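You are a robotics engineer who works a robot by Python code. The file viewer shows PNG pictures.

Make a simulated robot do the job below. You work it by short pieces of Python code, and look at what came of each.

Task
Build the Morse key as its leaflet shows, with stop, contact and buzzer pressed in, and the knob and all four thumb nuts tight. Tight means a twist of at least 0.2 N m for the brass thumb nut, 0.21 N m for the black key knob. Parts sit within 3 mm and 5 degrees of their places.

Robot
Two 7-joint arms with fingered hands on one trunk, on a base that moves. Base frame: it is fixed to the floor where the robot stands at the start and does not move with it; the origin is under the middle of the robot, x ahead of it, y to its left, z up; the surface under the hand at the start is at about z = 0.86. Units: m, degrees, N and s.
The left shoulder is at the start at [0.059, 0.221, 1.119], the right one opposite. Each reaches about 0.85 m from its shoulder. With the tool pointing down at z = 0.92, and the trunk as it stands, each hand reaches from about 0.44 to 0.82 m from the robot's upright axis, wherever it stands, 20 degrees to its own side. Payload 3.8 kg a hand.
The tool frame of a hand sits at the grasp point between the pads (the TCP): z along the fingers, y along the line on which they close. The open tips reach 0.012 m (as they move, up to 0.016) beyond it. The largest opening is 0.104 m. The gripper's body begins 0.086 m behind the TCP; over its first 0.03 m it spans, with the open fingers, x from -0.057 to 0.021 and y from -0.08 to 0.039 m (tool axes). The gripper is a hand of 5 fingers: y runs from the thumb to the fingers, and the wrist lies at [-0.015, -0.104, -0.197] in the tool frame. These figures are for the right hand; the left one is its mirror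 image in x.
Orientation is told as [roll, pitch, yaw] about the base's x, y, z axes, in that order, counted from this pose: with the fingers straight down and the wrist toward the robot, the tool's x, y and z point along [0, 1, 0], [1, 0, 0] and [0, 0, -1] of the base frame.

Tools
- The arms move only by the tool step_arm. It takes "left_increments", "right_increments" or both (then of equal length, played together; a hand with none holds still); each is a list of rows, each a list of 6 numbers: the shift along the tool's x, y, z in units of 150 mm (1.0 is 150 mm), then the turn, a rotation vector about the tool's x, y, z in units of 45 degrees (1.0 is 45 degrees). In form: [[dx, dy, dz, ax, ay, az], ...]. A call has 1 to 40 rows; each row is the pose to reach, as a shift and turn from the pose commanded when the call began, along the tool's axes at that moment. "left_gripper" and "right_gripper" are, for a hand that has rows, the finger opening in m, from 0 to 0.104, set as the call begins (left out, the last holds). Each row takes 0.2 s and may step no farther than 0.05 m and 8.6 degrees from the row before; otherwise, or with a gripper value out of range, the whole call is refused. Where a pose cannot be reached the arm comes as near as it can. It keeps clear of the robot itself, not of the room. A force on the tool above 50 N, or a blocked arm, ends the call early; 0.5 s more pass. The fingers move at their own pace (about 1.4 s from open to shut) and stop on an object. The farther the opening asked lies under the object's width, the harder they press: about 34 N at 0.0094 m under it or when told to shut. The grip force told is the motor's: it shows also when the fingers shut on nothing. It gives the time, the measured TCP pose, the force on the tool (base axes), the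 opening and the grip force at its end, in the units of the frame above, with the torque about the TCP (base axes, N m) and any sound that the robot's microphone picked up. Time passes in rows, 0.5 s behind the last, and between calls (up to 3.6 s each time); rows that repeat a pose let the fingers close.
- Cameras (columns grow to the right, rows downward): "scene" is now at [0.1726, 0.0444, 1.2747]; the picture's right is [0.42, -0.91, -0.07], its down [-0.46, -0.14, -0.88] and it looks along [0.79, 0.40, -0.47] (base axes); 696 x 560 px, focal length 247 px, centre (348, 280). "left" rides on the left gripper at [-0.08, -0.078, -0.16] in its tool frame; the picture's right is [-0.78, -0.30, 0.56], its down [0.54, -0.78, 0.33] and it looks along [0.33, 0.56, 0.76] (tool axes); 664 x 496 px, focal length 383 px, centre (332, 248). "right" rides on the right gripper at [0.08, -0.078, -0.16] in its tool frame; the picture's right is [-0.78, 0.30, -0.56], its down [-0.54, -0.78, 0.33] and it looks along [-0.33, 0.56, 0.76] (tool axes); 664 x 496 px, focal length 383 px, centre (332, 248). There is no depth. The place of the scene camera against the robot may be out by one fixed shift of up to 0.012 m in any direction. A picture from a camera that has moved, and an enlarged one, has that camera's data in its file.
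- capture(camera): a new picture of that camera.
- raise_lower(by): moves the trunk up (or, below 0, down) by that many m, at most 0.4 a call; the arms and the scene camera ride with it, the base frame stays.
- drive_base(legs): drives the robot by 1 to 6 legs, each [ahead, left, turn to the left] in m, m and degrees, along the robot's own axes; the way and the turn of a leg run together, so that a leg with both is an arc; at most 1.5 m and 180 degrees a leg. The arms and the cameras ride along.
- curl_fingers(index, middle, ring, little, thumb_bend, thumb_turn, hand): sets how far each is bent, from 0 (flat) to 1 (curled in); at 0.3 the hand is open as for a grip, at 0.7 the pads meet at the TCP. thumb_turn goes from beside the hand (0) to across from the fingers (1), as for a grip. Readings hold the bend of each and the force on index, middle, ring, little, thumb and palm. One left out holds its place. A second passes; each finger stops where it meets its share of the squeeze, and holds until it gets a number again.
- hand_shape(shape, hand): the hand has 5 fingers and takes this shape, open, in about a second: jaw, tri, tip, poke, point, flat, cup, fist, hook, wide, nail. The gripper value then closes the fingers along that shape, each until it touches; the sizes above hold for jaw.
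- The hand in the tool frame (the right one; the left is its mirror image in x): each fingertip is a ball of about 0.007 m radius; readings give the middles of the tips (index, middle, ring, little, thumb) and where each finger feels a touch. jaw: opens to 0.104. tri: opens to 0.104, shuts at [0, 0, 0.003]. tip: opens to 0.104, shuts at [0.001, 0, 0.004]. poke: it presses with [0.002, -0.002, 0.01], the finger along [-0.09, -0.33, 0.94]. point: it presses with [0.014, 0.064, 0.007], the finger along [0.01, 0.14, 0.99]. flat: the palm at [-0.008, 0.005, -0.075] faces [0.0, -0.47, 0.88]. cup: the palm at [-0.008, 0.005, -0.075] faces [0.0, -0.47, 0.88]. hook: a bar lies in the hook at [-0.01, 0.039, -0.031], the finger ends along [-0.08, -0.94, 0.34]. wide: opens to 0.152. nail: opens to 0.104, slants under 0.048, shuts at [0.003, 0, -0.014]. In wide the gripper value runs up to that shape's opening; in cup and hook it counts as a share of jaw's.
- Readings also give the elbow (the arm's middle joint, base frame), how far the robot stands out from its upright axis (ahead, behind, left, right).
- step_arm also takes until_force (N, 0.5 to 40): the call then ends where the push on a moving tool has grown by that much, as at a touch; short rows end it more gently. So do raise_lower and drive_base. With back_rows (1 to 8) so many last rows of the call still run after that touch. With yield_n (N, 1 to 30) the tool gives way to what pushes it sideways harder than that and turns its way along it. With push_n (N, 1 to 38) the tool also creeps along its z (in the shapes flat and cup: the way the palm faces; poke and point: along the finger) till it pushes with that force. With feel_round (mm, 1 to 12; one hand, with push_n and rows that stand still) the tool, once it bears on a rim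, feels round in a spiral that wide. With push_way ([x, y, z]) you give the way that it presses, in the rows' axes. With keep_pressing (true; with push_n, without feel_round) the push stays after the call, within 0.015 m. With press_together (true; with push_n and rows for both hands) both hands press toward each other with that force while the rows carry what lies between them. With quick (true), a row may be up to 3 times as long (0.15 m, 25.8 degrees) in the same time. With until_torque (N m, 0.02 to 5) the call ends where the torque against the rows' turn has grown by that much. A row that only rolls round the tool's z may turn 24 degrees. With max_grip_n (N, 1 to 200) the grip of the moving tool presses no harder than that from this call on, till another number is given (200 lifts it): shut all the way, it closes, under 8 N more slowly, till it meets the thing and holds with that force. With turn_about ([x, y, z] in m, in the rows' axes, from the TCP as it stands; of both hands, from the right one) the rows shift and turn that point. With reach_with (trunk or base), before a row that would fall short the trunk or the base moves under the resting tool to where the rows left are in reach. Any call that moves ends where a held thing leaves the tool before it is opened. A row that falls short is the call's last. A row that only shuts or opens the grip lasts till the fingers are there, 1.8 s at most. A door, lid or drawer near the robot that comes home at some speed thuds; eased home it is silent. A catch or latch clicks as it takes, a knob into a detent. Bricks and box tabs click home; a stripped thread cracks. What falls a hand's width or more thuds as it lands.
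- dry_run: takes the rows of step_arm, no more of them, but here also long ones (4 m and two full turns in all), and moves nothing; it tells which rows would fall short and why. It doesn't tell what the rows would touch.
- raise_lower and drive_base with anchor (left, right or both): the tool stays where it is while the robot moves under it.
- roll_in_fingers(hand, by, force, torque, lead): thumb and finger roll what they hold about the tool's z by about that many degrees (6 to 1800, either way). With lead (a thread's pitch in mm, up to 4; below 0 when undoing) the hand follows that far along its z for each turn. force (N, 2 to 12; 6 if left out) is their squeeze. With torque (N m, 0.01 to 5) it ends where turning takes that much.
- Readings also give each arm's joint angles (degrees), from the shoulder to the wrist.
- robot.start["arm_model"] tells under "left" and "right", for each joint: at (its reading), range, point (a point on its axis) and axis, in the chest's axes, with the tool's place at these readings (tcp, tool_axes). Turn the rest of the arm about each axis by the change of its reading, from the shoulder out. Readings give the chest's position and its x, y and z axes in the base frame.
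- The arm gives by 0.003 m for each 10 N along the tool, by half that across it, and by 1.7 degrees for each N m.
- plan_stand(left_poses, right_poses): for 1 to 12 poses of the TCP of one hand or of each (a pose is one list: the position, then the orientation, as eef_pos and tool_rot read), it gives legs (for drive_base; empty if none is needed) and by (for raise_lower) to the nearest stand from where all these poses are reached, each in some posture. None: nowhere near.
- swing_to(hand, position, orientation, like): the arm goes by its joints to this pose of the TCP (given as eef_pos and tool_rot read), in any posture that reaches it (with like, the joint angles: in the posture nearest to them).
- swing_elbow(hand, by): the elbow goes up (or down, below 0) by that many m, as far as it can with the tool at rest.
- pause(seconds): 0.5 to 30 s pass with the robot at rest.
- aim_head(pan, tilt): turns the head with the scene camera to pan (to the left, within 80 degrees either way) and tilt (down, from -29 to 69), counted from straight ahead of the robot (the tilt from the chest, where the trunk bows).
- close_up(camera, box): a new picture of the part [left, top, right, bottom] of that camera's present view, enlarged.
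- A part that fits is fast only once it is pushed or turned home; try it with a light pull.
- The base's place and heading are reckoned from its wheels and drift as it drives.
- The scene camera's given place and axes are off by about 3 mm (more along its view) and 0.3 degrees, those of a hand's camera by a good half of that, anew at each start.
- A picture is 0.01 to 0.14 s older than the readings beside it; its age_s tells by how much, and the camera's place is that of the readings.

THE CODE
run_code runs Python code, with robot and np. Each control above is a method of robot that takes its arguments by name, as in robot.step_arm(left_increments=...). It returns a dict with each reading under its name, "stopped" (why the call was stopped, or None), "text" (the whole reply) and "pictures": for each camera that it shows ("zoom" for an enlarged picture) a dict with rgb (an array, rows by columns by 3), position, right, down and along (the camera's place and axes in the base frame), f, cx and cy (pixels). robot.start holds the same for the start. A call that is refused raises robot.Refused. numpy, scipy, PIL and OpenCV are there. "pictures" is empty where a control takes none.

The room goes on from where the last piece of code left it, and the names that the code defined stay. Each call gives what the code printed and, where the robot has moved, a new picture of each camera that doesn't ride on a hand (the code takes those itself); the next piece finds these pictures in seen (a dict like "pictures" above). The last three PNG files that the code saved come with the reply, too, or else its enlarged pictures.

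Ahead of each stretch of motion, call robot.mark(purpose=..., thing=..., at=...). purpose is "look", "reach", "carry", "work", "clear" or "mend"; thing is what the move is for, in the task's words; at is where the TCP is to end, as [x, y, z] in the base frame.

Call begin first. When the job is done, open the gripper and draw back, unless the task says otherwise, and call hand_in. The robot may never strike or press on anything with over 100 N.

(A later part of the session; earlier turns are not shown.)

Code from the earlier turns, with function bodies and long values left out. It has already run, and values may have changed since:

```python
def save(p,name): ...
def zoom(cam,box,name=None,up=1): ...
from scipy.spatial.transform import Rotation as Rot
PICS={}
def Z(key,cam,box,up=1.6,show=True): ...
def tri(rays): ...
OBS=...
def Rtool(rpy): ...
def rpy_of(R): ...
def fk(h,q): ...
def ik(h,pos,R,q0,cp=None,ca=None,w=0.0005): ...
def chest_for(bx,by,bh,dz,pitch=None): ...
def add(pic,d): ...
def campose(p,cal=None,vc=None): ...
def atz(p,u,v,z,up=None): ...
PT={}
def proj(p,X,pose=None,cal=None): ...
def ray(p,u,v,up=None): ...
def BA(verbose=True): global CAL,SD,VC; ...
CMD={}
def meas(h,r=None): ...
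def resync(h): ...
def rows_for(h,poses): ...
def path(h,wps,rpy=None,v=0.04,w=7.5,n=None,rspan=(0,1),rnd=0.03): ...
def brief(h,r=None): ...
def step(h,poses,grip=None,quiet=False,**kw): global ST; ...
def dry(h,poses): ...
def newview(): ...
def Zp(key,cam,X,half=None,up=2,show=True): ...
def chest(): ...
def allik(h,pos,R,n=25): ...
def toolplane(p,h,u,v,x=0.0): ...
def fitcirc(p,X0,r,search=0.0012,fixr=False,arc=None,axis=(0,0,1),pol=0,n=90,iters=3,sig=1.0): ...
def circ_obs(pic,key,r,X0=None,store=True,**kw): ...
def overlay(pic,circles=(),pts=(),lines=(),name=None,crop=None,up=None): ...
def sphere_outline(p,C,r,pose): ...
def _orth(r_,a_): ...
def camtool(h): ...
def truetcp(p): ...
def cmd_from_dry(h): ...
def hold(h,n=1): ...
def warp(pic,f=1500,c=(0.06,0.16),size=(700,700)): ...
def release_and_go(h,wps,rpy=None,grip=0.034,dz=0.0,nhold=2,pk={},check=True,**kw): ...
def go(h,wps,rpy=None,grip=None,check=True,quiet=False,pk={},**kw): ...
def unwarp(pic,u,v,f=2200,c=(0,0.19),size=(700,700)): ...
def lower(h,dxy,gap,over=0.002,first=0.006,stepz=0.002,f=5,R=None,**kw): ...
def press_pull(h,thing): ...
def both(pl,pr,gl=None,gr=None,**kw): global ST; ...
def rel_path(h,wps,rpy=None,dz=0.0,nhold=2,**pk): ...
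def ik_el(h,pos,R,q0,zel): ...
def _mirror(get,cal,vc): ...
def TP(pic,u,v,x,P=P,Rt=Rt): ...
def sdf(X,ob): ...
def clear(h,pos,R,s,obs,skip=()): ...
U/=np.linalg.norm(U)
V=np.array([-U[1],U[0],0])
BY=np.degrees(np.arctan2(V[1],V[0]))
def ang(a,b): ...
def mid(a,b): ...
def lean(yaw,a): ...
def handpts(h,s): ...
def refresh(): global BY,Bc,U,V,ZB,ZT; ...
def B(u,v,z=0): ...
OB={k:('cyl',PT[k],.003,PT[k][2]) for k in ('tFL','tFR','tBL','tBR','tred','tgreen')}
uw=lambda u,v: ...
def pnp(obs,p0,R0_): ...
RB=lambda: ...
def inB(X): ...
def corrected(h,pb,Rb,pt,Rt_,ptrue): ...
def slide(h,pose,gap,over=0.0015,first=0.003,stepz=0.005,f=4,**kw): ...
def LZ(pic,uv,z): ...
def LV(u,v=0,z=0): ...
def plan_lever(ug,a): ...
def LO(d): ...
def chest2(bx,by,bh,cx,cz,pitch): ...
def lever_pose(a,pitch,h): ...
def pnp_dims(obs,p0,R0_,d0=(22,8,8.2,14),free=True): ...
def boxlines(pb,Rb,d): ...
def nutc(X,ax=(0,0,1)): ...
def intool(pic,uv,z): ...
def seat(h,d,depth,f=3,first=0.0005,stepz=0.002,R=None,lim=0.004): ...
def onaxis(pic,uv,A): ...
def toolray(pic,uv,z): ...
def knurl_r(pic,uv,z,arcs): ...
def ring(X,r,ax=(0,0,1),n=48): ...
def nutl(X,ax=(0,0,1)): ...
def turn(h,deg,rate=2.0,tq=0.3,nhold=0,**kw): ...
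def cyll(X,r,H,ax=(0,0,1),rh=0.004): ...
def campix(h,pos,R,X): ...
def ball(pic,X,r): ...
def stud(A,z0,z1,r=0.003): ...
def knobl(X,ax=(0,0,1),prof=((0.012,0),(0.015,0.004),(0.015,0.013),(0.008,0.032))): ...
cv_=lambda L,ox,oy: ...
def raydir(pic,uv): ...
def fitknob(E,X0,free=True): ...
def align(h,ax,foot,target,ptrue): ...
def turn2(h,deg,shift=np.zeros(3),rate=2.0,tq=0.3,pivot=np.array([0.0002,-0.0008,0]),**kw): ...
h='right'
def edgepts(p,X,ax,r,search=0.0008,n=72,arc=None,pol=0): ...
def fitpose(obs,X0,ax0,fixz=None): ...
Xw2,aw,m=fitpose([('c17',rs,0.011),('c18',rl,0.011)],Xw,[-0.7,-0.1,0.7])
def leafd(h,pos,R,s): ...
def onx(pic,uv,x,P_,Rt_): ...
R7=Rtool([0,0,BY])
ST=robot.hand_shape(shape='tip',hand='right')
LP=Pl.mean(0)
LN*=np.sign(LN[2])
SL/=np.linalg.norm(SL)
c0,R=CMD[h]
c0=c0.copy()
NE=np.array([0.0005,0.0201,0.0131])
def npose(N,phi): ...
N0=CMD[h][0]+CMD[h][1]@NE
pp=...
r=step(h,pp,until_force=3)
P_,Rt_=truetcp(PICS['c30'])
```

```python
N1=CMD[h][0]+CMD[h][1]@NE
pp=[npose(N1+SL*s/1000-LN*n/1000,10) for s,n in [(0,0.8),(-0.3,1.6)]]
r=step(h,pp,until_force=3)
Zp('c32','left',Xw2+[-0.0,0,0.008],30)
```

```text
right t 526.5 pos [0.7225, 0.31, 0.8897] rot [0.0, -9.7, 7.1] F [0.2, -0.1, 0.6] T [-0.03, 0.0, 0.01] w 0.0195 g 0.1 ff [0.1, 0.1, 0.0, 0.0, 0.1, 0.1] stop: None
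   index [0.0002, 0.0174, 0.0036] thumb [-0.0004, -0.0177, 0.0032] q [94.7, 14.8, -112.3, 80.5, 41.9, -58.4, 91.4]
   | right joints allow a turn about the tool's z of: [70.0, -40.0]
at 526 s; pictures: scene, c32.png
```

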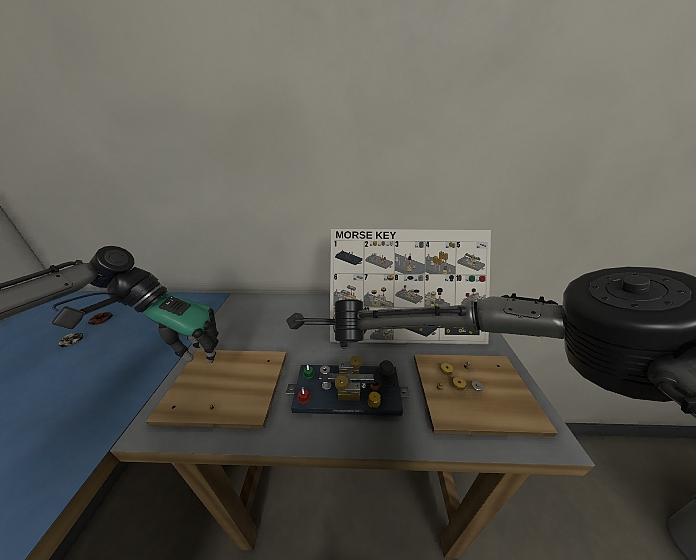

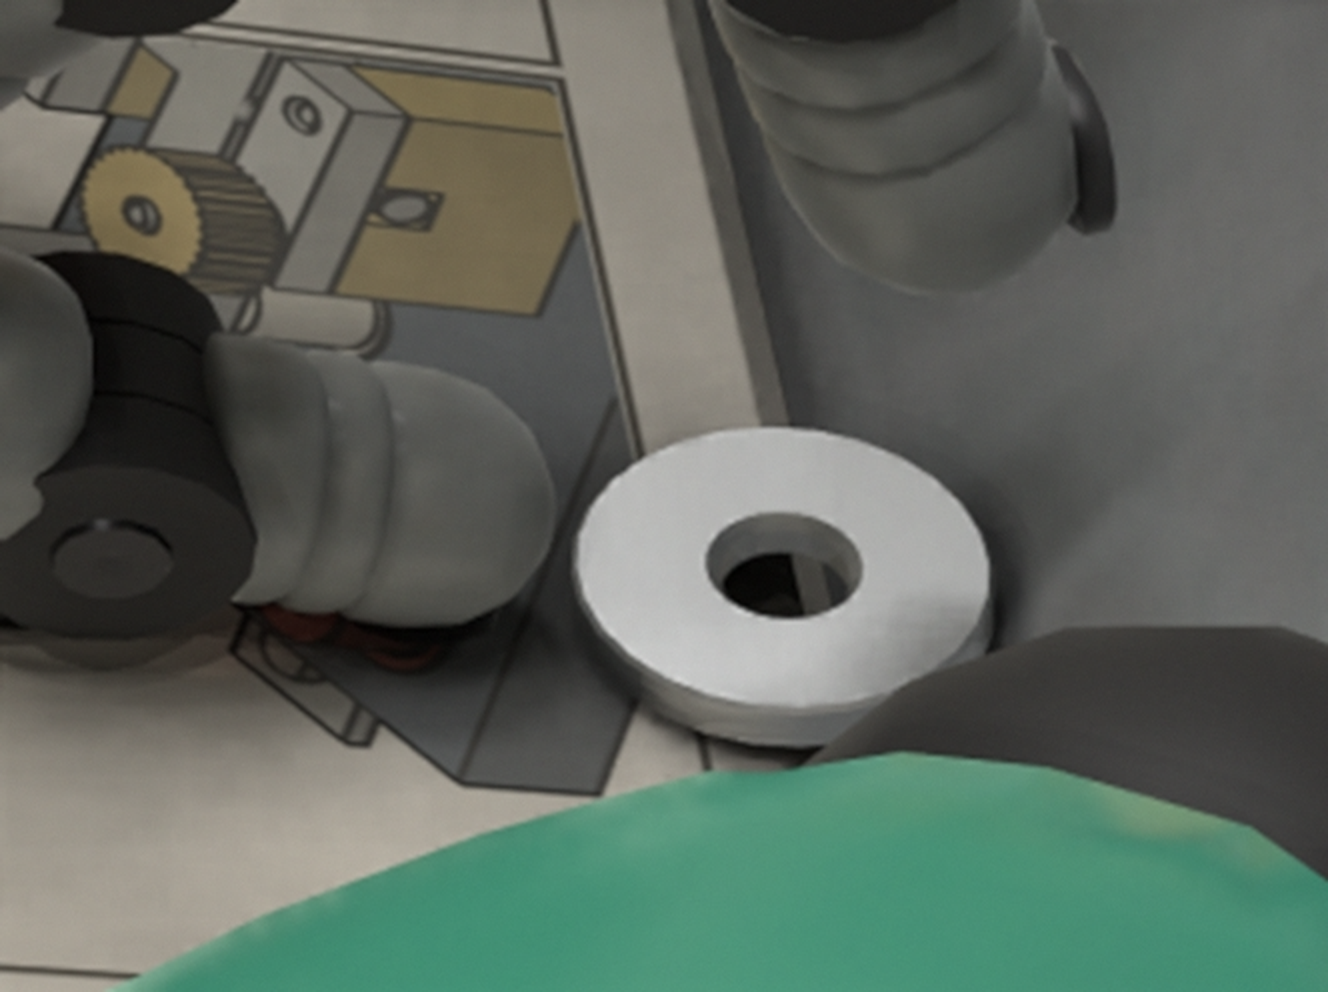

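```python
rs=np.array([(665,400),(600,422),(565,465),(559,515),(580,565),(620,595),(665,603),(720,586),(758,545),(770,495),(757,448),(720,412)])/2
rl=np.array([(775,426),(860,440),(930,475),(975,525),(988,575),(970,630),(900,685),(820,704),(740,700),(660,672),(595,615),(574,560),(600,495),(680,442)])/2
Xw3,aw3,m=fitpose([('c30',rs,0.0108),('c31',rl,0.0108)],PT['fw2'],aw); print(inB(Xw3),'tilt',np.degrees(np.arccos(aw3[2])),np.degrees(np.arctan2(aw3[1],aw3[0])),m)
for nm,X_,a_ in (('before',Xw2,aw),('now',Xw3,aw3)):
    rg=ring(X_-a_*0.003,0.011,a_,360); print(nm,'min dist to sheet',((rg-LP)@LN).min()*1000,'lowest z',rg[:,2].min(), 'top',inB(ring(X_,0.011,a_,360)[ring(X_,0.011,a_,360)[:,2].argmax()]))
N1=CMD[h][0]+CMD[h][1]@NE
pp=[npose(N1+SL*s/1000-LN*n/1000,10) for s,n in [(0,0.7),(0,1.4),(0,2.1)]]
r=step(h,pp,until_force=1.5)
Zp('c33','left',Xw2+[-0.0,0,0.008],30)
```

```text
[-14.62 137.15  -6.73] tilt 49.259984557250846 -176.87160604905563 0.07769401426029401
before min dist to sheet -1.360311705946748 lowest z 0.8603404951172231 top [-13.64 145.79   0.44]
now min dist to sheet 0.44538749008867057 lowest z 0.8605204491999676 top [-14.17 144.31   1.61]
right t 527.8 pos [0.7226, 0.3103, 0.8893] rot [0.0, -9.7, 7.1] F [-1.4, -0.7, -0.5] T [-0.03, -0.02, -0.02] w 0.0189 g 0.1 ff [1.6, 0.0, 0.0, 0.1, 0.1, 0.0] stop: stopped in row 3 (right hand): the force on the tool changed by as much as was asked; the commanded pose now lies on the row's line, as far along as the tool got
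   index [0.0001, 0.0157, 0.004] thumb [-0.0004, -0.0177, 0.0032] q [94.6, 14.7, -112.2, 80.1, 41.9, -58.2, 91.2]
   | right_touch: [[0.0041, 0.0239, 0.0065], -, -, -, -]
   | right joints allow a turn about the tool's z of: [70.0, -40.0]
   | stopped in row 3 (right hand): the force on the tool changed by as much as was asked; the commanded pose now lies on the row's line, as far along as the tool got
at 528 s; pictures: scene, c33.png
```

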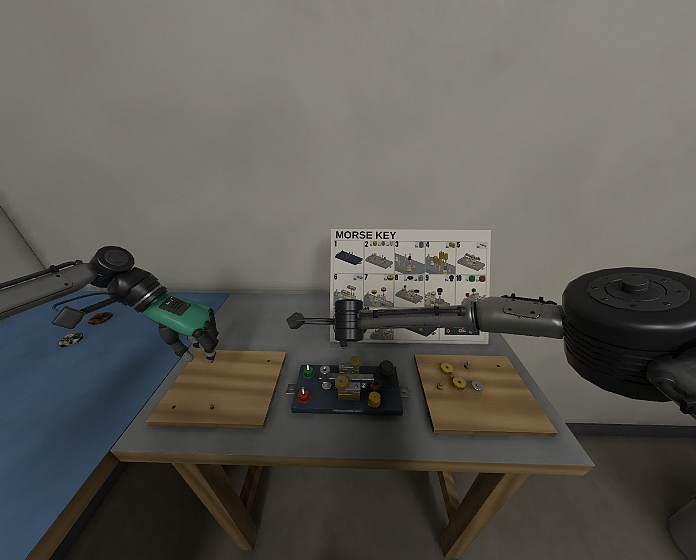

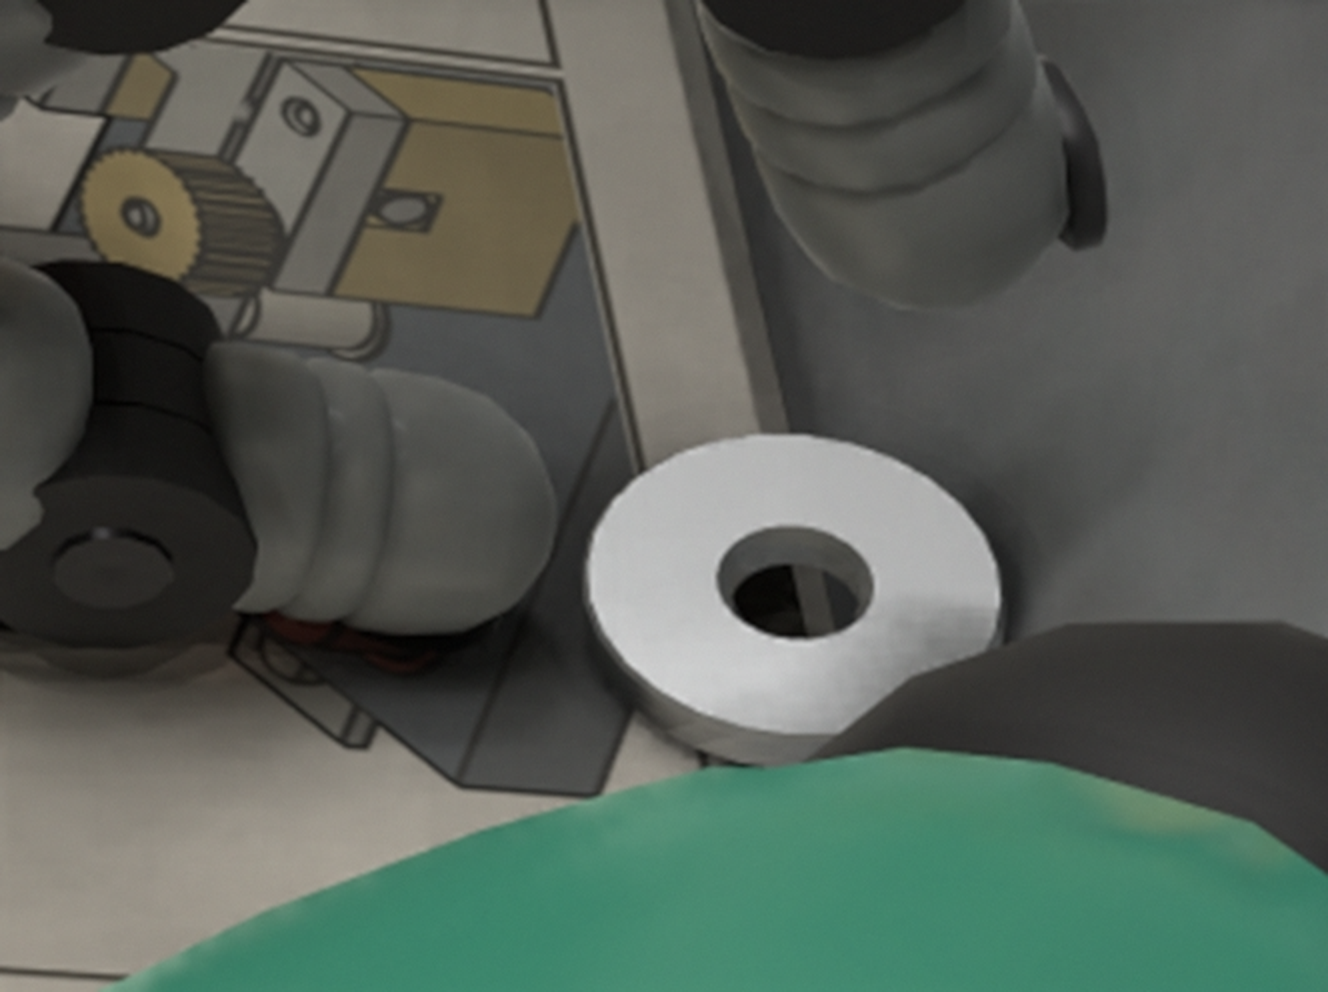

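```python
R10=npose(np.zeros(3),10)[1]
CMD[h]=(CMD[h][0],R10); CMD[h]=(cmd_from_dry(h),R10); print(inB(CMD[h][0]),inB(meas(h)[0]))
N2=CMD[h][0]+CMD[h][1]@NE; print(inB(N2))
pp=[npose(N2+SL*s/1000-LN*n/1000,ph) for s,n,ph in [(-0.3,0,12),(-1,0,14),(-2.5,0,14),(-4,0,14),(-5.5,0,14),(-7,0,14),(-8.5,0,14)]]
r=step(h,pp,until_force=4)
if r['stopped']: CMD[h]=(CMD[h][0],pp[-1][1]); CMD[h]=(cmd_from_dry(h),pp[-1][1])
print(inB(CMD[h][0]+CMD[h][1]@NE))
Zp('c34','right',Xw2,120); Zp('c35','left',Xw2+[-0.003,0,0.003],35)
```

```text
[-14.23 129.59  11.19] [-14.39 129.06  11.76]
[-14.72 151.66   1.78]
right t 529.7 pos [0.7181, 0.3101, 0.8793] rot [-0.1, -14.0, 7.0] F [-0.1, -0.2, -0.1] T [0.01, 0.0, 0.0] w 0.0196 g 0.1 ff [0.2, 0.0, 0.1, 0.0, 0.0, 0.0] stop: None
   index [-0.0003, 0.0179, 0.0043] thumb [-0.0004, -0.0177, 0.0032] q [93.2, 15.4, -113.6, 83.3, 33.4, -59.7, 97.9]
   | right joints allow a turn about the tool's z of: [80.0, -50.0]
[-14.69 147.43  -5.6 ]
at 530 s; pictures: scene, c34.png, c35.png
```

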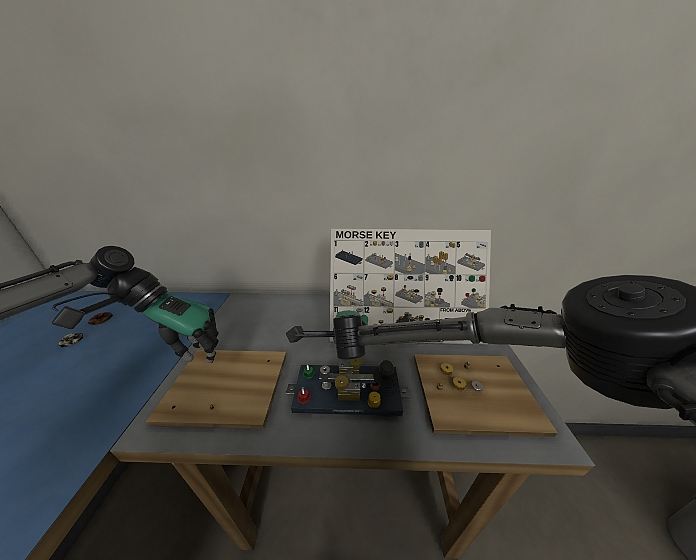

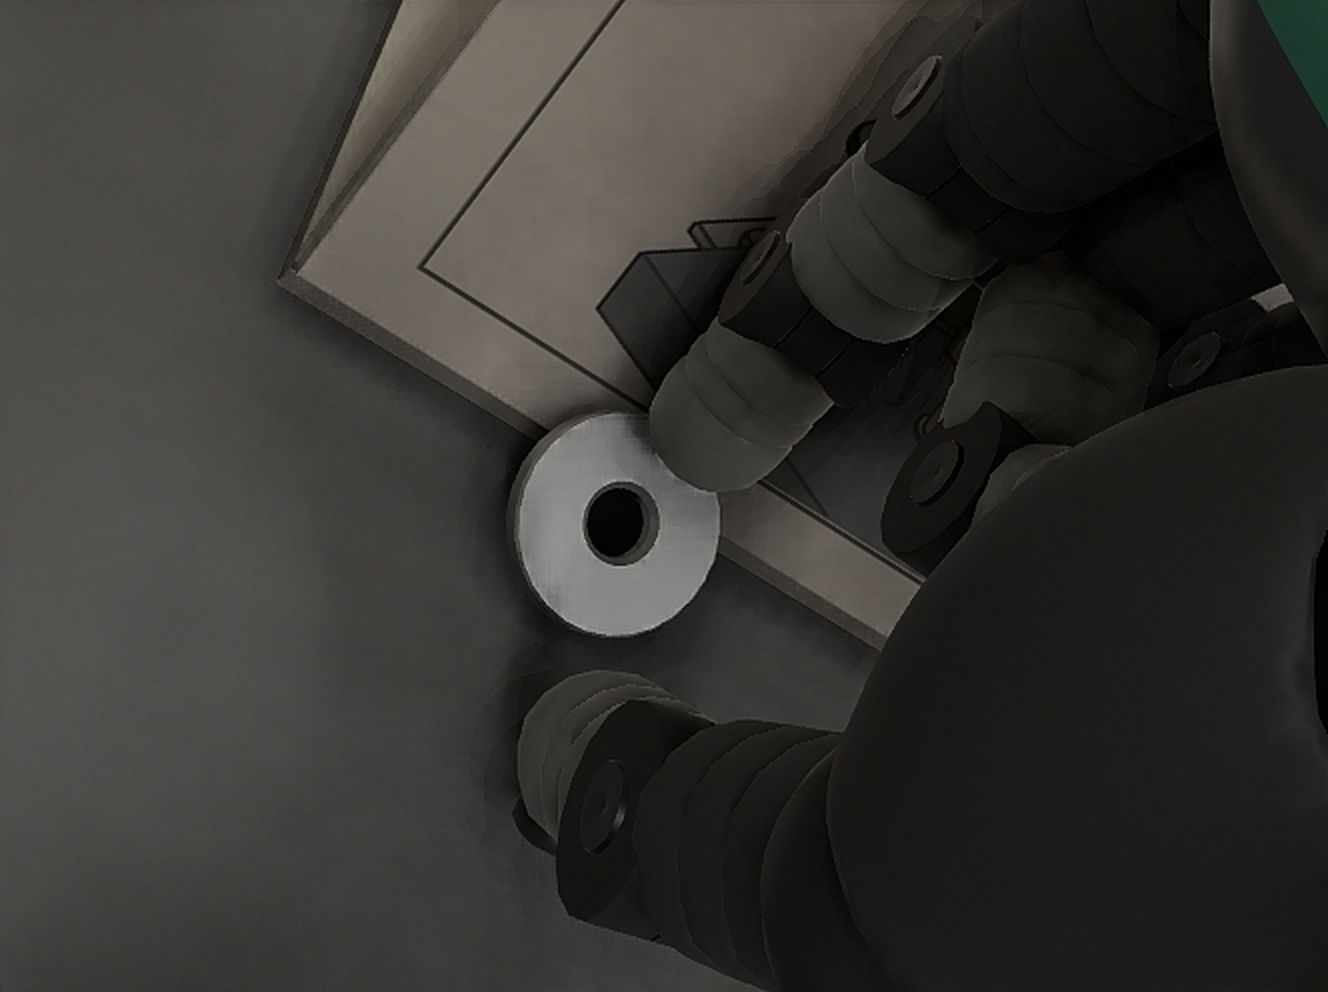

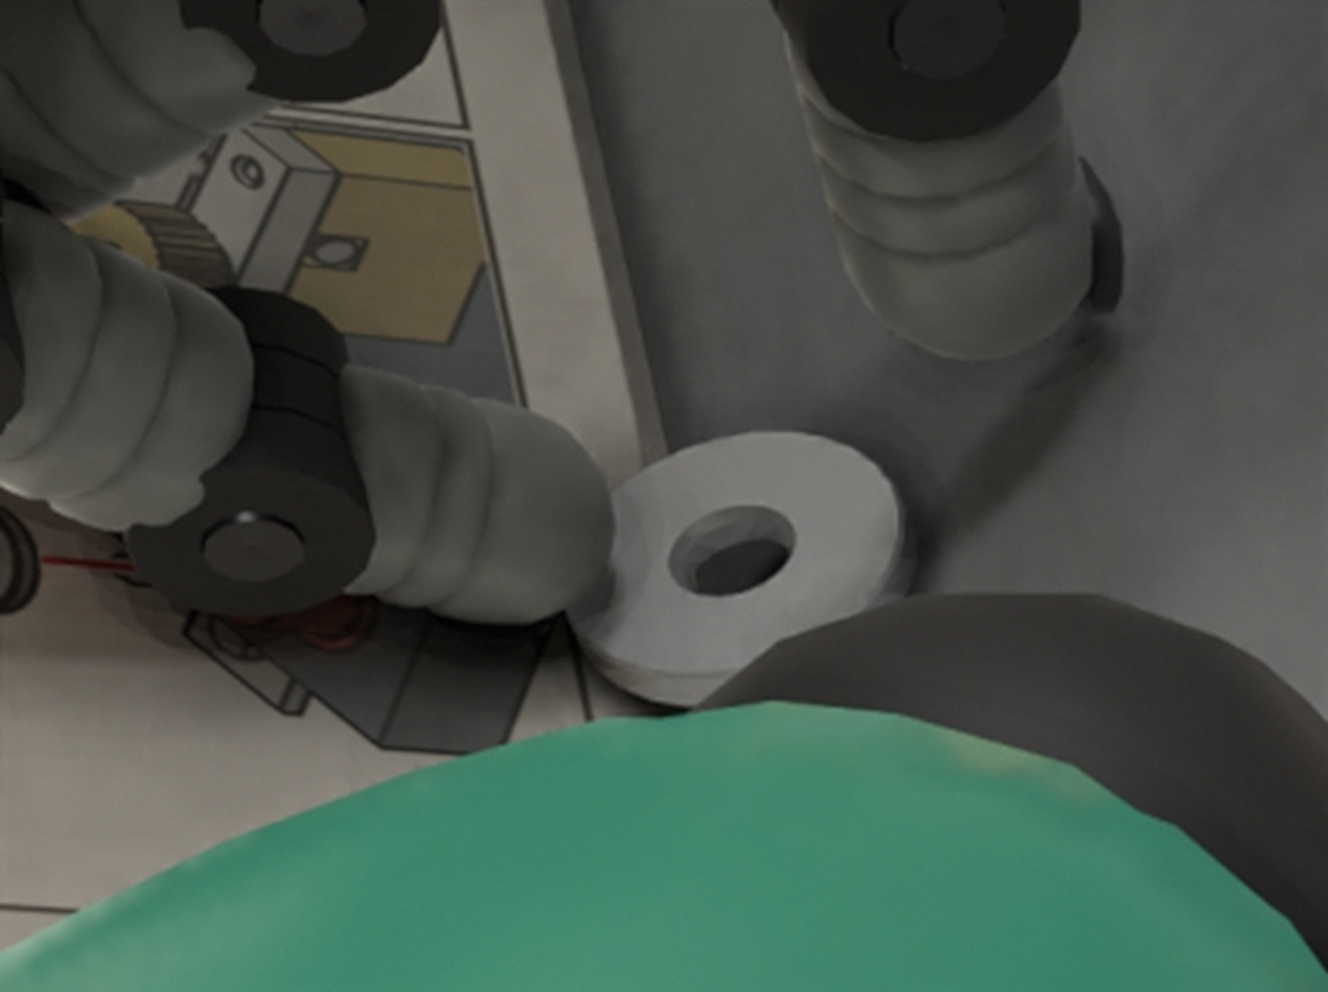

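```python
add('c34',{'lfA':(420,267)}); add('c35',{'lfD':(470,141)})
del OBS['fw2']; PT['fw3']=PT['fw'].copy(); add('c34',{'fw3':(621,523)}); add('c35',{'fw3':(731,551)})
BA(False); refresh()
rs=np.array([(615,413),(565,428),(530,468),(519,525),(532,580),(565,620),(615,635),(670,620),(705,580),(720,525)])/2
rl=np.array([(780,432),(850,447),(892,490),(895,545),(860,600),(760,660),(690,672),(620,660),(580,630),(650,462),(710,440)])/2
Xw4,aw4,m=fitpose([('c34',rs,0.0108),('c35',rl,0.0108)],PT['fw3'],[-0.5,-0.05,0.86]); print(inB(Xw4),'tilt',np.degrees(np.arccos(aw4[2])),np.degrees(np.arctan2(aw4[1],aw4[0])),m)
rg=ring(Xw4,0.011,aw4,360); print('top',inB(rg[rg[:,2].argmax()]))
P_,Rt_=truetcp(PICS['c34']); print('tcp',inB(P_),'cmd',inB(CMD[h][0]))
X,e=tri([ray(PICS['c34'],717,425),ray(PICS['c35'],503,513)])[:2]; print('ball',inB(X),e)
```

```text
[-15.02 135.31  -9.88] tilt 31.13715045460607 -171.42506266319486 0.04317736985641647
top [-15.28 144.72  -4.19]
tcp [-12.44 125.86   1.68] cmd [-14.12 124.71   2.42]
ball [-13.67 141.86   1.89] [np.float64(0.0003284989405454007), np.float64(0.00032849894054551483)]
at 530 s; pictures: none, as the robot has not moved
```

```python
u0=inB(CMD[h][0]+CMD[h][1]@NE)[0]
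pp=[npose(B(u0+du,v_,h_),ph) for du,v_,h_,ph in [(-0.4,146.3,-7.3,12.3),(-0.8,144.8,-9.2,10),(-1.2,143,-11.2,7),(-1.3,140.8,-13.2,4.5),(-1.3,138.3,-15,2.3),(-1.3,135.5,-16.4,0.7),(-1.3,132.5,-17.0,0)]]
r=step(h,pp,until_force=4)
print(inB(CMD[h][0]+CMD[h][1]@NE))
Zp('c36','right',B(-15,120,-15),120); Zp('c37','left',B(-15,122,-12),40)
```

```text
right t 531.9 pos [0.7104, 0.3094, 0.8734] rot [0.0, -0.8, 7.1] F [0.2, -0.5, 1.2] T [-0.01, 0.01, 0.0] w 0.0193 g 0.1 ff [1.1, 0.1, 0.1, 0.0, 0.1, 0.0] stop: stopped in row 7 (right hand): the force on the tool changed by as much as was asked; the commanded pose now lies on the row's line, as far along as the tool got
   index [0.0, 0.0159, 0.0046] thumb [-0.0004, -0.0177, 0.0032] q [92.6, 13.9, -109.2, 75.6, 52.6, -58.2, 81.4]
   | right_touch: [[-0.0024, 0.0174, 0.0115], -, -, -, -]
   | right joints allow a turn about the tool's z of: [60.0, -90.0]
   | stopped in row 7 (right hand): the force on the tool changed by as much as was asked; the commanded pose now lies on the row's line, as far along as the tool got
[-15.45 137.07 -16.79]
at 532 s; pictures: scene, c36.png, c37.png
```

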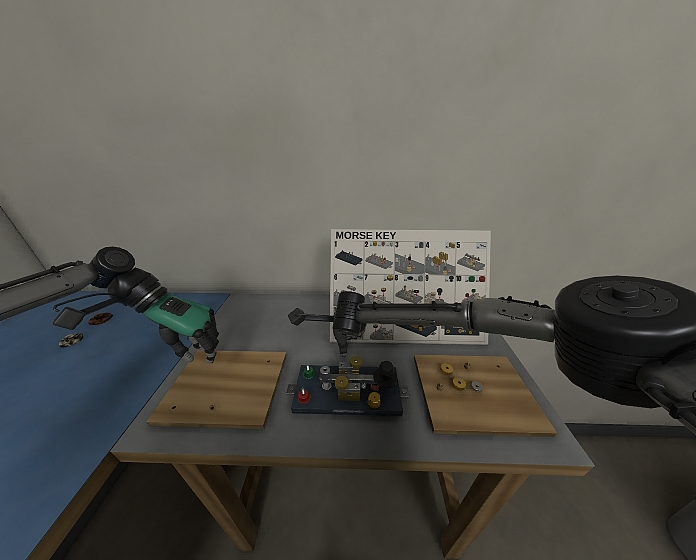

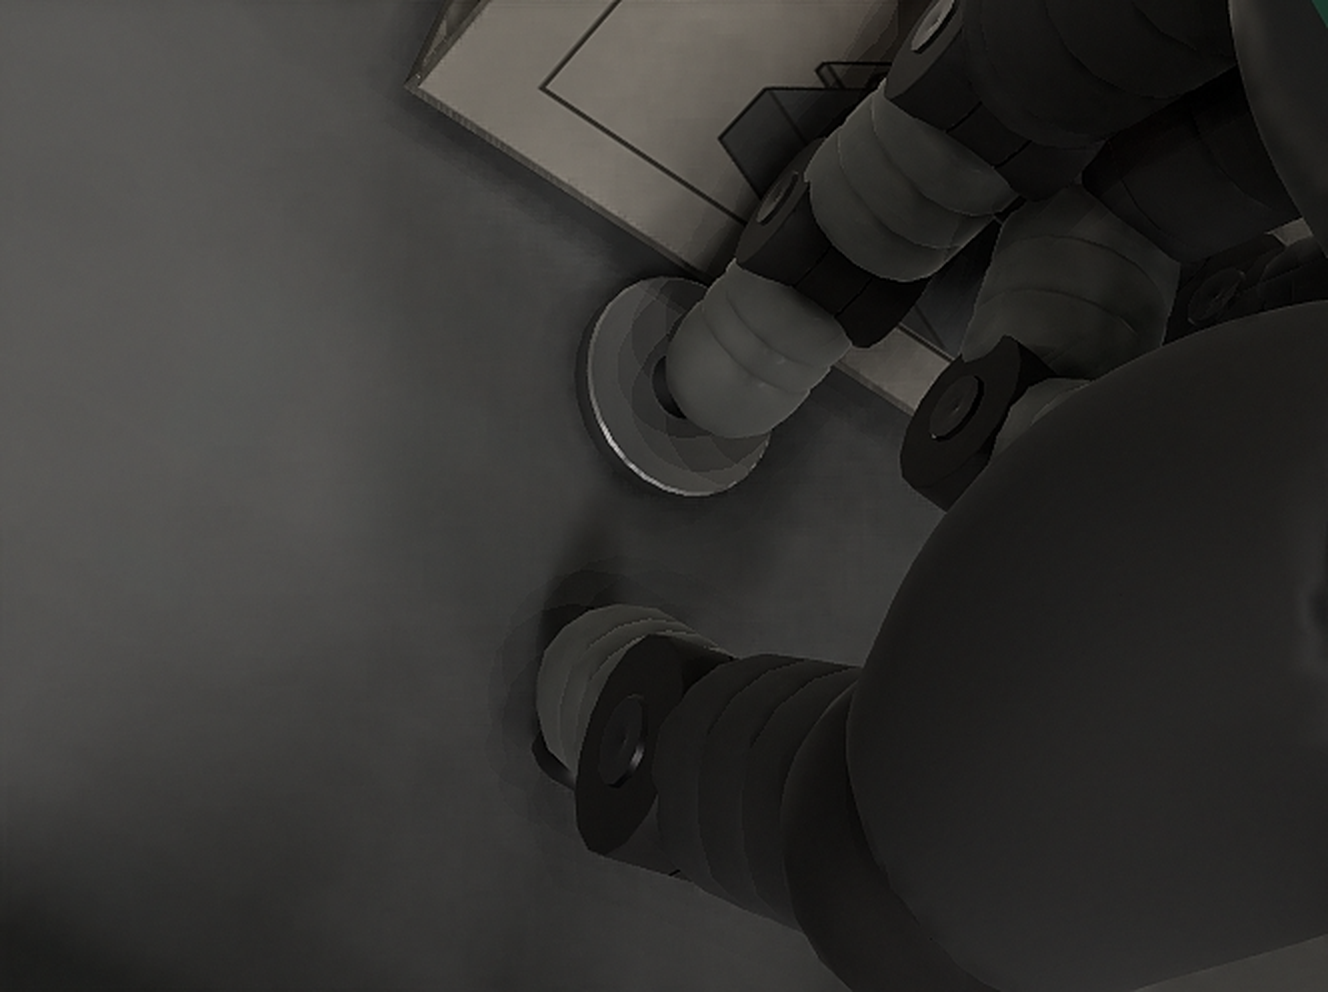

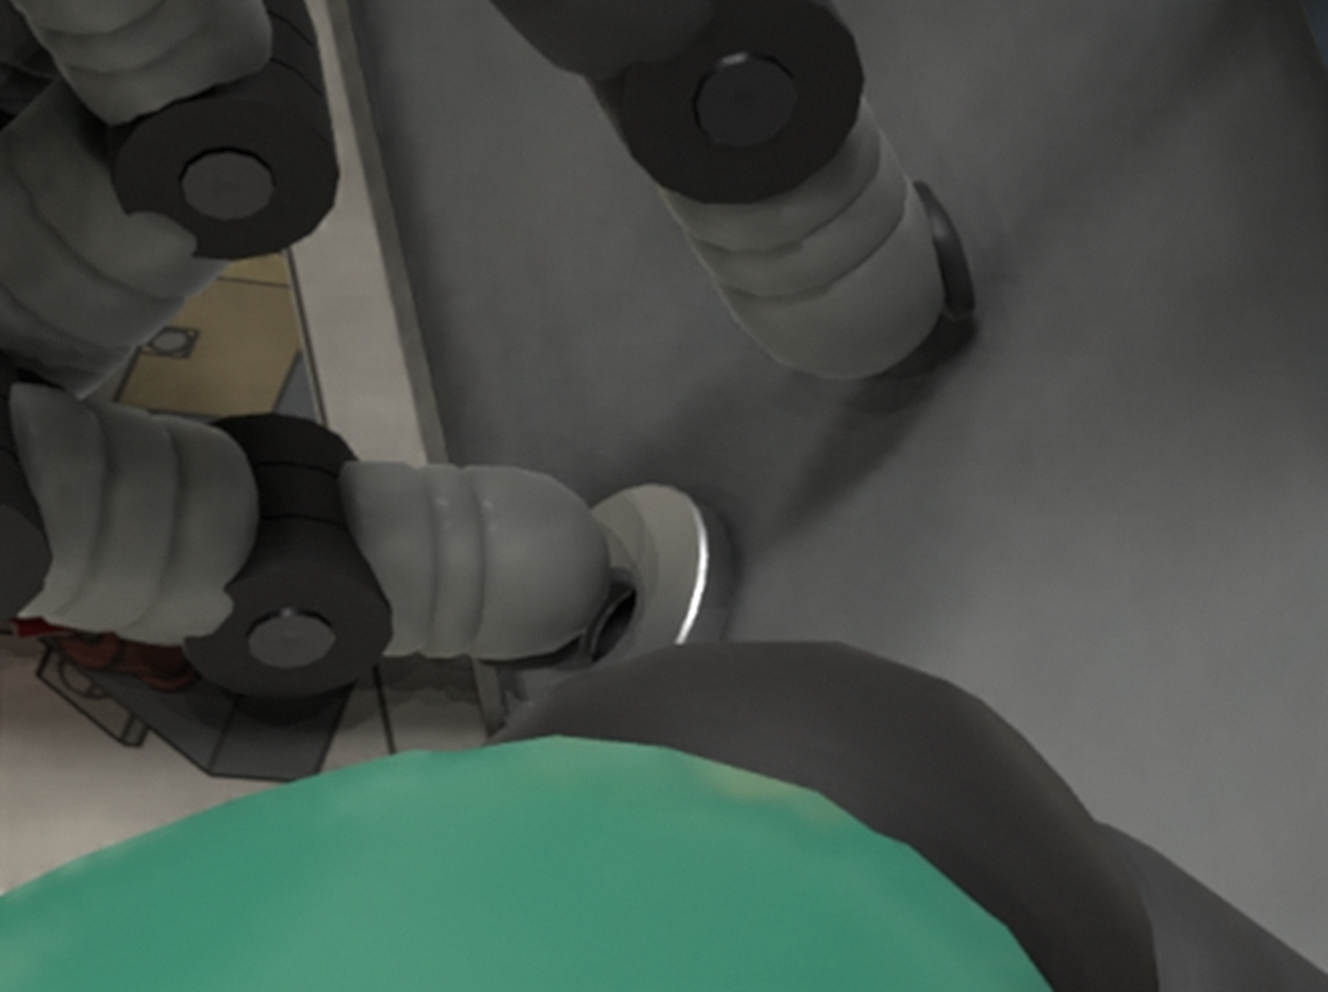

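```python
add('c36',{'lfA':(541,88)}); BA(False); refresh()
ZTAB=0.8601
X,r_,q=fitcirc(PICS['c36'],atz(PICS['c36'],681,386,ZTAB+0.0032),0.0108,arc=[(80,280)],fixr=True); print(inB(X),r_,q); Xf=X
P_,Rt_=truetcp(PICS['c36']); print('tcp',inB(P_),'meas',inB(meas(h)[0]),'cmd',inB(cmd_from_dry(h)),'washer in tool',Rt_.T@(X-P_))
Xb,e=tri([ray(PICS['c36'],733,373),ray(PICS['c37'],512,562)])[:2]; print('ball',inB(Xb),e)
overlay('c36',lines=cyll(X,0.0108,0.0032,rh=0.0038),crop=(450,200,950,600)); overlay('c37',lines=cyll(X,0.0108,0.0032,rh=0.0038),crop=(400,400,900,800))
```

```text
[-16.49 130.42 -14.07] 0.0108 0.96
tcp [-14.31 116.55  -3.36] meas [-14.91 116.76  -3.97] cmd [-15.44 116.48  -3.17] washer in tool [0.0022 0.0137 0.0109]
ball [-14.98 132.05  -7.75] [np.float64(0.0010430384507373032), np.float64(0.001043038450737372)]
at 532 s; pictures: scene, c36_o.png, c37_o.png
```

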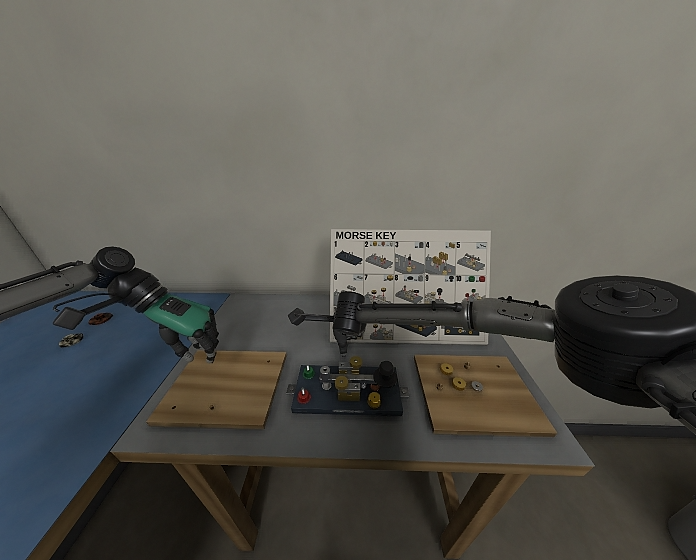

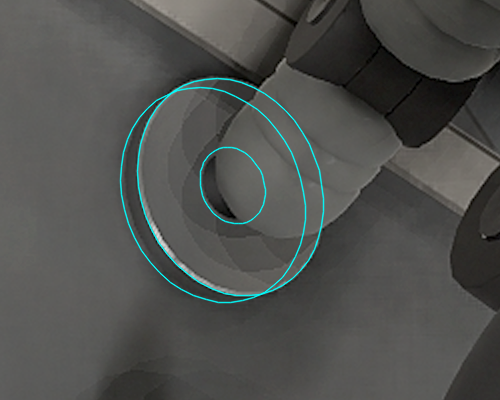

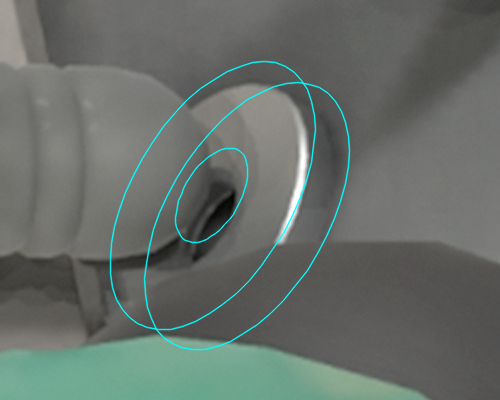

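```python
Rn=Rtool([0,-0.8,BY]); CMD[h]=(CMD[h][0],Rn); CMD[h]=(cmd_from_dry(h),Rn)
NE2=np.array([0.0005,0.018,0.0125])
def npose2(N,roll):
    R=R7@Rot.from_rotvec([0,np.radians(-roll),0]).as_matrix(); return (N-R@NE2,R)
print(npose2(np.zeros(3),12)[1]@[1,0,0], npose2(np.zeros(3),12)[1]@[0,0,1])
N3=inB(CMD[h][0]+CMD[h][1]@NE2); print(N3)
pp=[npose2(B(N3[0]+du,N3[1]+dv,N3[2]+dh),ro) for du,dv,dh,ro in [(0,-1,0.1,3),(0,-2.2,0.1,7),(0,-3.4,-0.1,10.5),(0,-4.5,-0.5,12),(0,-7,-0.6,12),(0,-10,-0.6,12),(0,-13,-0.6,12)]]
print([clear(h,p,R_,0.0176,OB) for p,R_ in pp[-2:]],[leafd(h,p,R_,0.0176) for p,R_ in pp])
if (npose2(np.zeros(3),12)[1]@[1,0,0])[2]<0:
    r=step(h,pp,until_force=5)
    Zp('c38','right',B(-15,120,-15),120); Zp('c39','left',B(-15,118,-12),40)
```

```text
[-0.1193  0.9708 -0.2079] [ 0.0254 -0.2064 -0.9781]
[-15.93 134.67 -15.41]
[(np.float64(18.3), 'board'), (np.float64(15.7), 'board')] [(np.float64(-0.5), 105), (np.float64(0.5), 105), (np.float64(1.5), 105), (np.float64(2.2), 105), (np.float64(4.3), 105), (np.float64(6.9), 105), (np.float64(9.5), 105)]
right t 533.8 pos [0.6977, 0.3119, 0.8733] rot [-12.2, 0.1, 7.2] F [-0.1, 0.0, 1.6] T [0.03, -0.09, 0.0] w 0.018 g 0.0 ff [2.0, 0.1, 0.1, 0.0, 0.0, 0.1] stop: None
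   index [0.0005, 0.0178, 0.0042] thumb [-0.0004, -0.0177, 0.0032] q [93.4, 6.1, -111.1, 70.8, 54.3, -68.6, 76.8]
   | right_touch: [[-0.0025, 0.0178, 0.0111], -, -, -, -]
   | right joints allow a turn about the tool's z of: [50.0, -90.0]
at 534 s; pictures: scene, c38.png, c39.png
```

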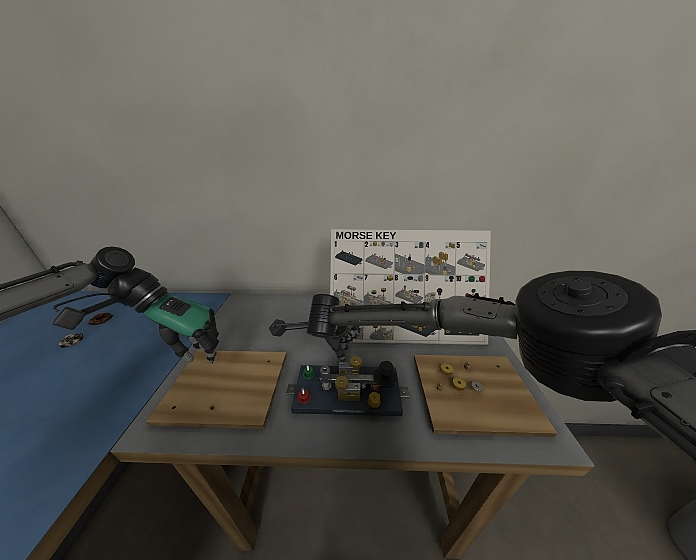

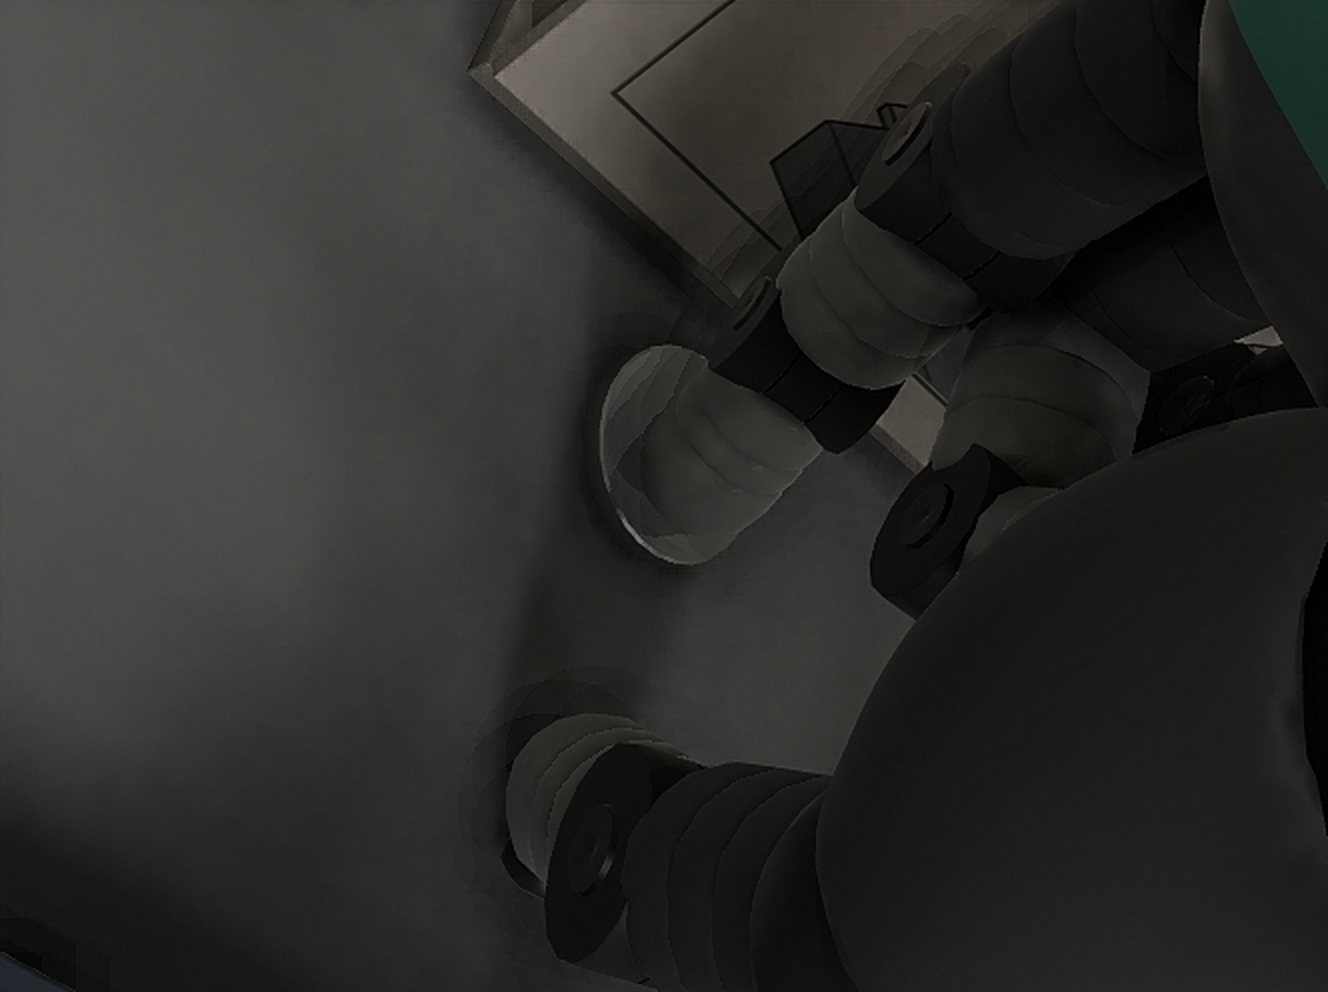

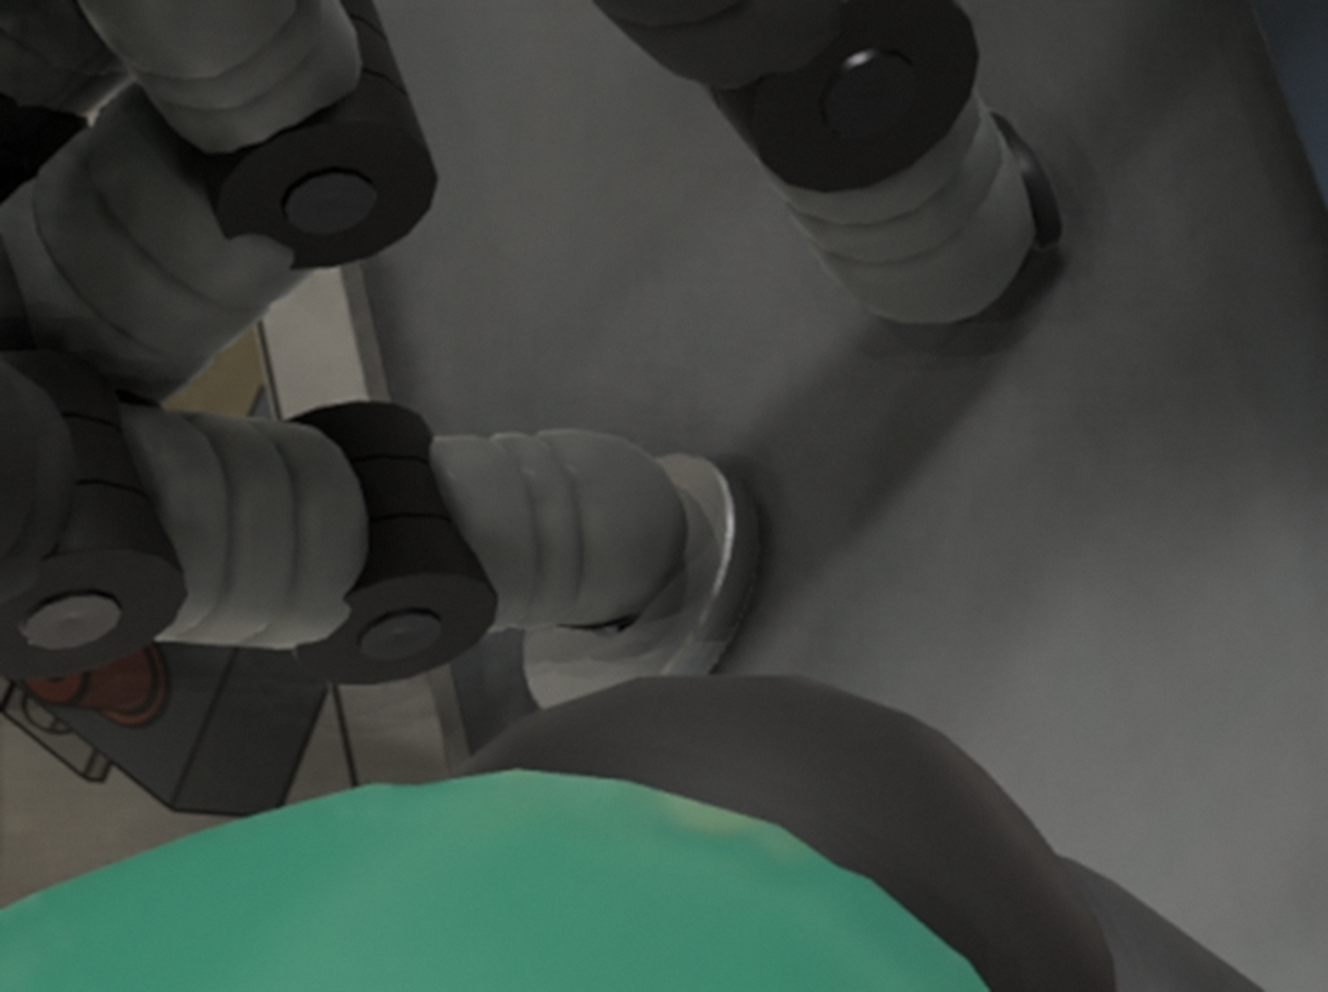

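```python
add('c38',{'lfA':(612,93)}); BA(False); refresh()
X,r_,q=fitcirc(PICS['c38'],atz(PICS['c38'],682,453,ZTAB+0.0032),0.0108,arc=[(60,250)],fixr=True); print(inB(X),r_,q); Xf=X
P_,Rt_=truetcp(PICS['c38']); print('tcp',inB(P_),'meas',inB(meas(h)[0]),'cmd',inB(CMD[h][0]),'washer in tool',Rt_.T@(X-P_))
c,R=CMD[h]
for dv in (10,14,18,20,22): print(dv,clear(h,c-V*dv/1000,R,0.0176,OB),clear(h,c-V*dv/1000,R,0.0115,OB))
def handpts_nail(h,s):
    s=s*1000; e=26.3-s
    ch=[[(-1,s,-15,7.3),(-1.5,s+14.7,-20.5,8.2),(-4,s+26.5-.2*(-e),-42,8.8),(-5,28,-74,9)],
        [(-1.6,-s-1.5,-15.6,7.7),(-1,-s-25.4,-23.5,9.4),(-2,-50+.5*e,-53,12),(-4,-30,-88,14)],
        [(9,-3,-47,7.5),(10.5,2,-32,8.3),(11,29,-32,8.6),(12,28,-76,9)],
        [(24.6,-7,-52,7.5),(26,-1,-36,8.3),(28,24,-36,8.6),(29,26,-78,9)],
        [(36,-9,-54,7.5),(39,-2,-40,8.3),(43,18,-42,8.6),(46,20,-80,9)],
        [(46,20,-80,12),(45,0,-100,13),(45,-30,-120,13)]]
    out=[]
    for c in ch:
        c=np.array(c,float)
        for a,b in zip(c[:-1],c[1:]):
            for t in np.linspace(0,1,7): out.append(a+(b-a)*t)
    out=np.array(out)/1000
    if h=='right': out[:,0]*=-1
    return out
def clearN(h,pos,R,s,obs,skip=()):
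    H=handpts_nail(h,s); X=np.array(pos)+H[:,:3]@R.T
    d={k:(sdf(X,o)-H[:,3]).min() for k,o in obs.items() if k not in skip}; d['leaf']=((X-LP)@LN-H[:,3]).min(); k=min(d,key=d.get); return round(float(d[k])*1000,1),k
for v_ in (95,100,105,110): print(v_,[clearN(h,B(-16,v_,-24),Rtool([0,0,y]),0.023,OB) for y in (70,80,90,97,105,115)])
```

```text
[-15.52 123.86 -13.97] 0.0108 1.0
tcp [-16.5  105.19  -3.62] meas [-18.95 104.45  -3.97] cmd [-18.05 103.66  -3.58] washer in tool [0.0012 0.0187 0.0103]
10 (np.float64(7.5), 'board') (np.float64(13.2), 'board')
14 (np.float64(4.3), 'board') (np.float64(9.9), 'board')
18 (np.float64(1.1), 'board') (np.float64(6.6), 'board')
20 (np.float64(-0.5), 'board') (np.float64(4.9), 'board')
22 (np.float64(-2.3), 'board') (np.float64(3.2), 'board')
95 [(5.3, 'leaf'), (5.3, 'leaf'), (6.6, 'leaf'), (8.2, 'leaf'), (10.7, 'leaf'), (12.1, 'leaf')]
100 [(1.0, 'leaf'), (1.0, 'leaf'), (2.3, 'leaf'), (3.8, 'leaf'), (6.3, 'leaf'), (7.8, 'leaf')]
105 [(-3.4, 'leaf'), (-3.3, 'leaf'), (-2.1, 'leaf'), (-0.5, 'leaf'), (2.0, 'leaf'), (3.5, 'leaf')]
110 [(-7.7, 'leaf'), (-7.7, 'leaf'), (-6.4, 'leaf'), (-4.8, 'leaf'), (-2.3, 'leaf'), (-0.9, 'leaf')]
at 534 s; pictures: none, as the robot has not moved
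```

```python
c,R=CMD[h]
pp=[(c-V*dv/1000,R) for dv in (0.3,1.5,4,7.5,11,14.5,17.5,19.3,20)]
print(clear(h,pp[-1][0],R,0.009,OB),clear(h,pp[3][0],R,0.0176,OB))
r=step(h,pp,grip=0.003,until_force=5)
Zp('c40','right',B(-15,98,-15),120); Zp('c41','left',B(-15,98,-12),40)
```

```text
(np.float64(7.3), 'board') (np.float64(9.6), 'board')
right t 537.4 pos [0.6769, 0.3084, 0.8736] rot [-12.1, 0.2, 7.2] F [0.1, -0.9, 1.1] T [-0.01, -0.01, 0.02] w 0.0053 g 0.0 ff [1.1, 0.0, 0.0, 0.0, 0.1, 0.0] stop: None
   index [0.0012, 0.0079, 0.0037] thumb [0.0002, -0.0089, 0.0031] q [93.9, 8.1, -111.1, 76.9, 52.9, -71.0, 80.3]
   | right_touch: [[0.0001, 0.009, 0.0118], -, -, -, -]
   | right joints allow a turn about the tool's z of: [60.0, -100.0]
at 537 s; pictures: scene, c40.png, c41.png
```

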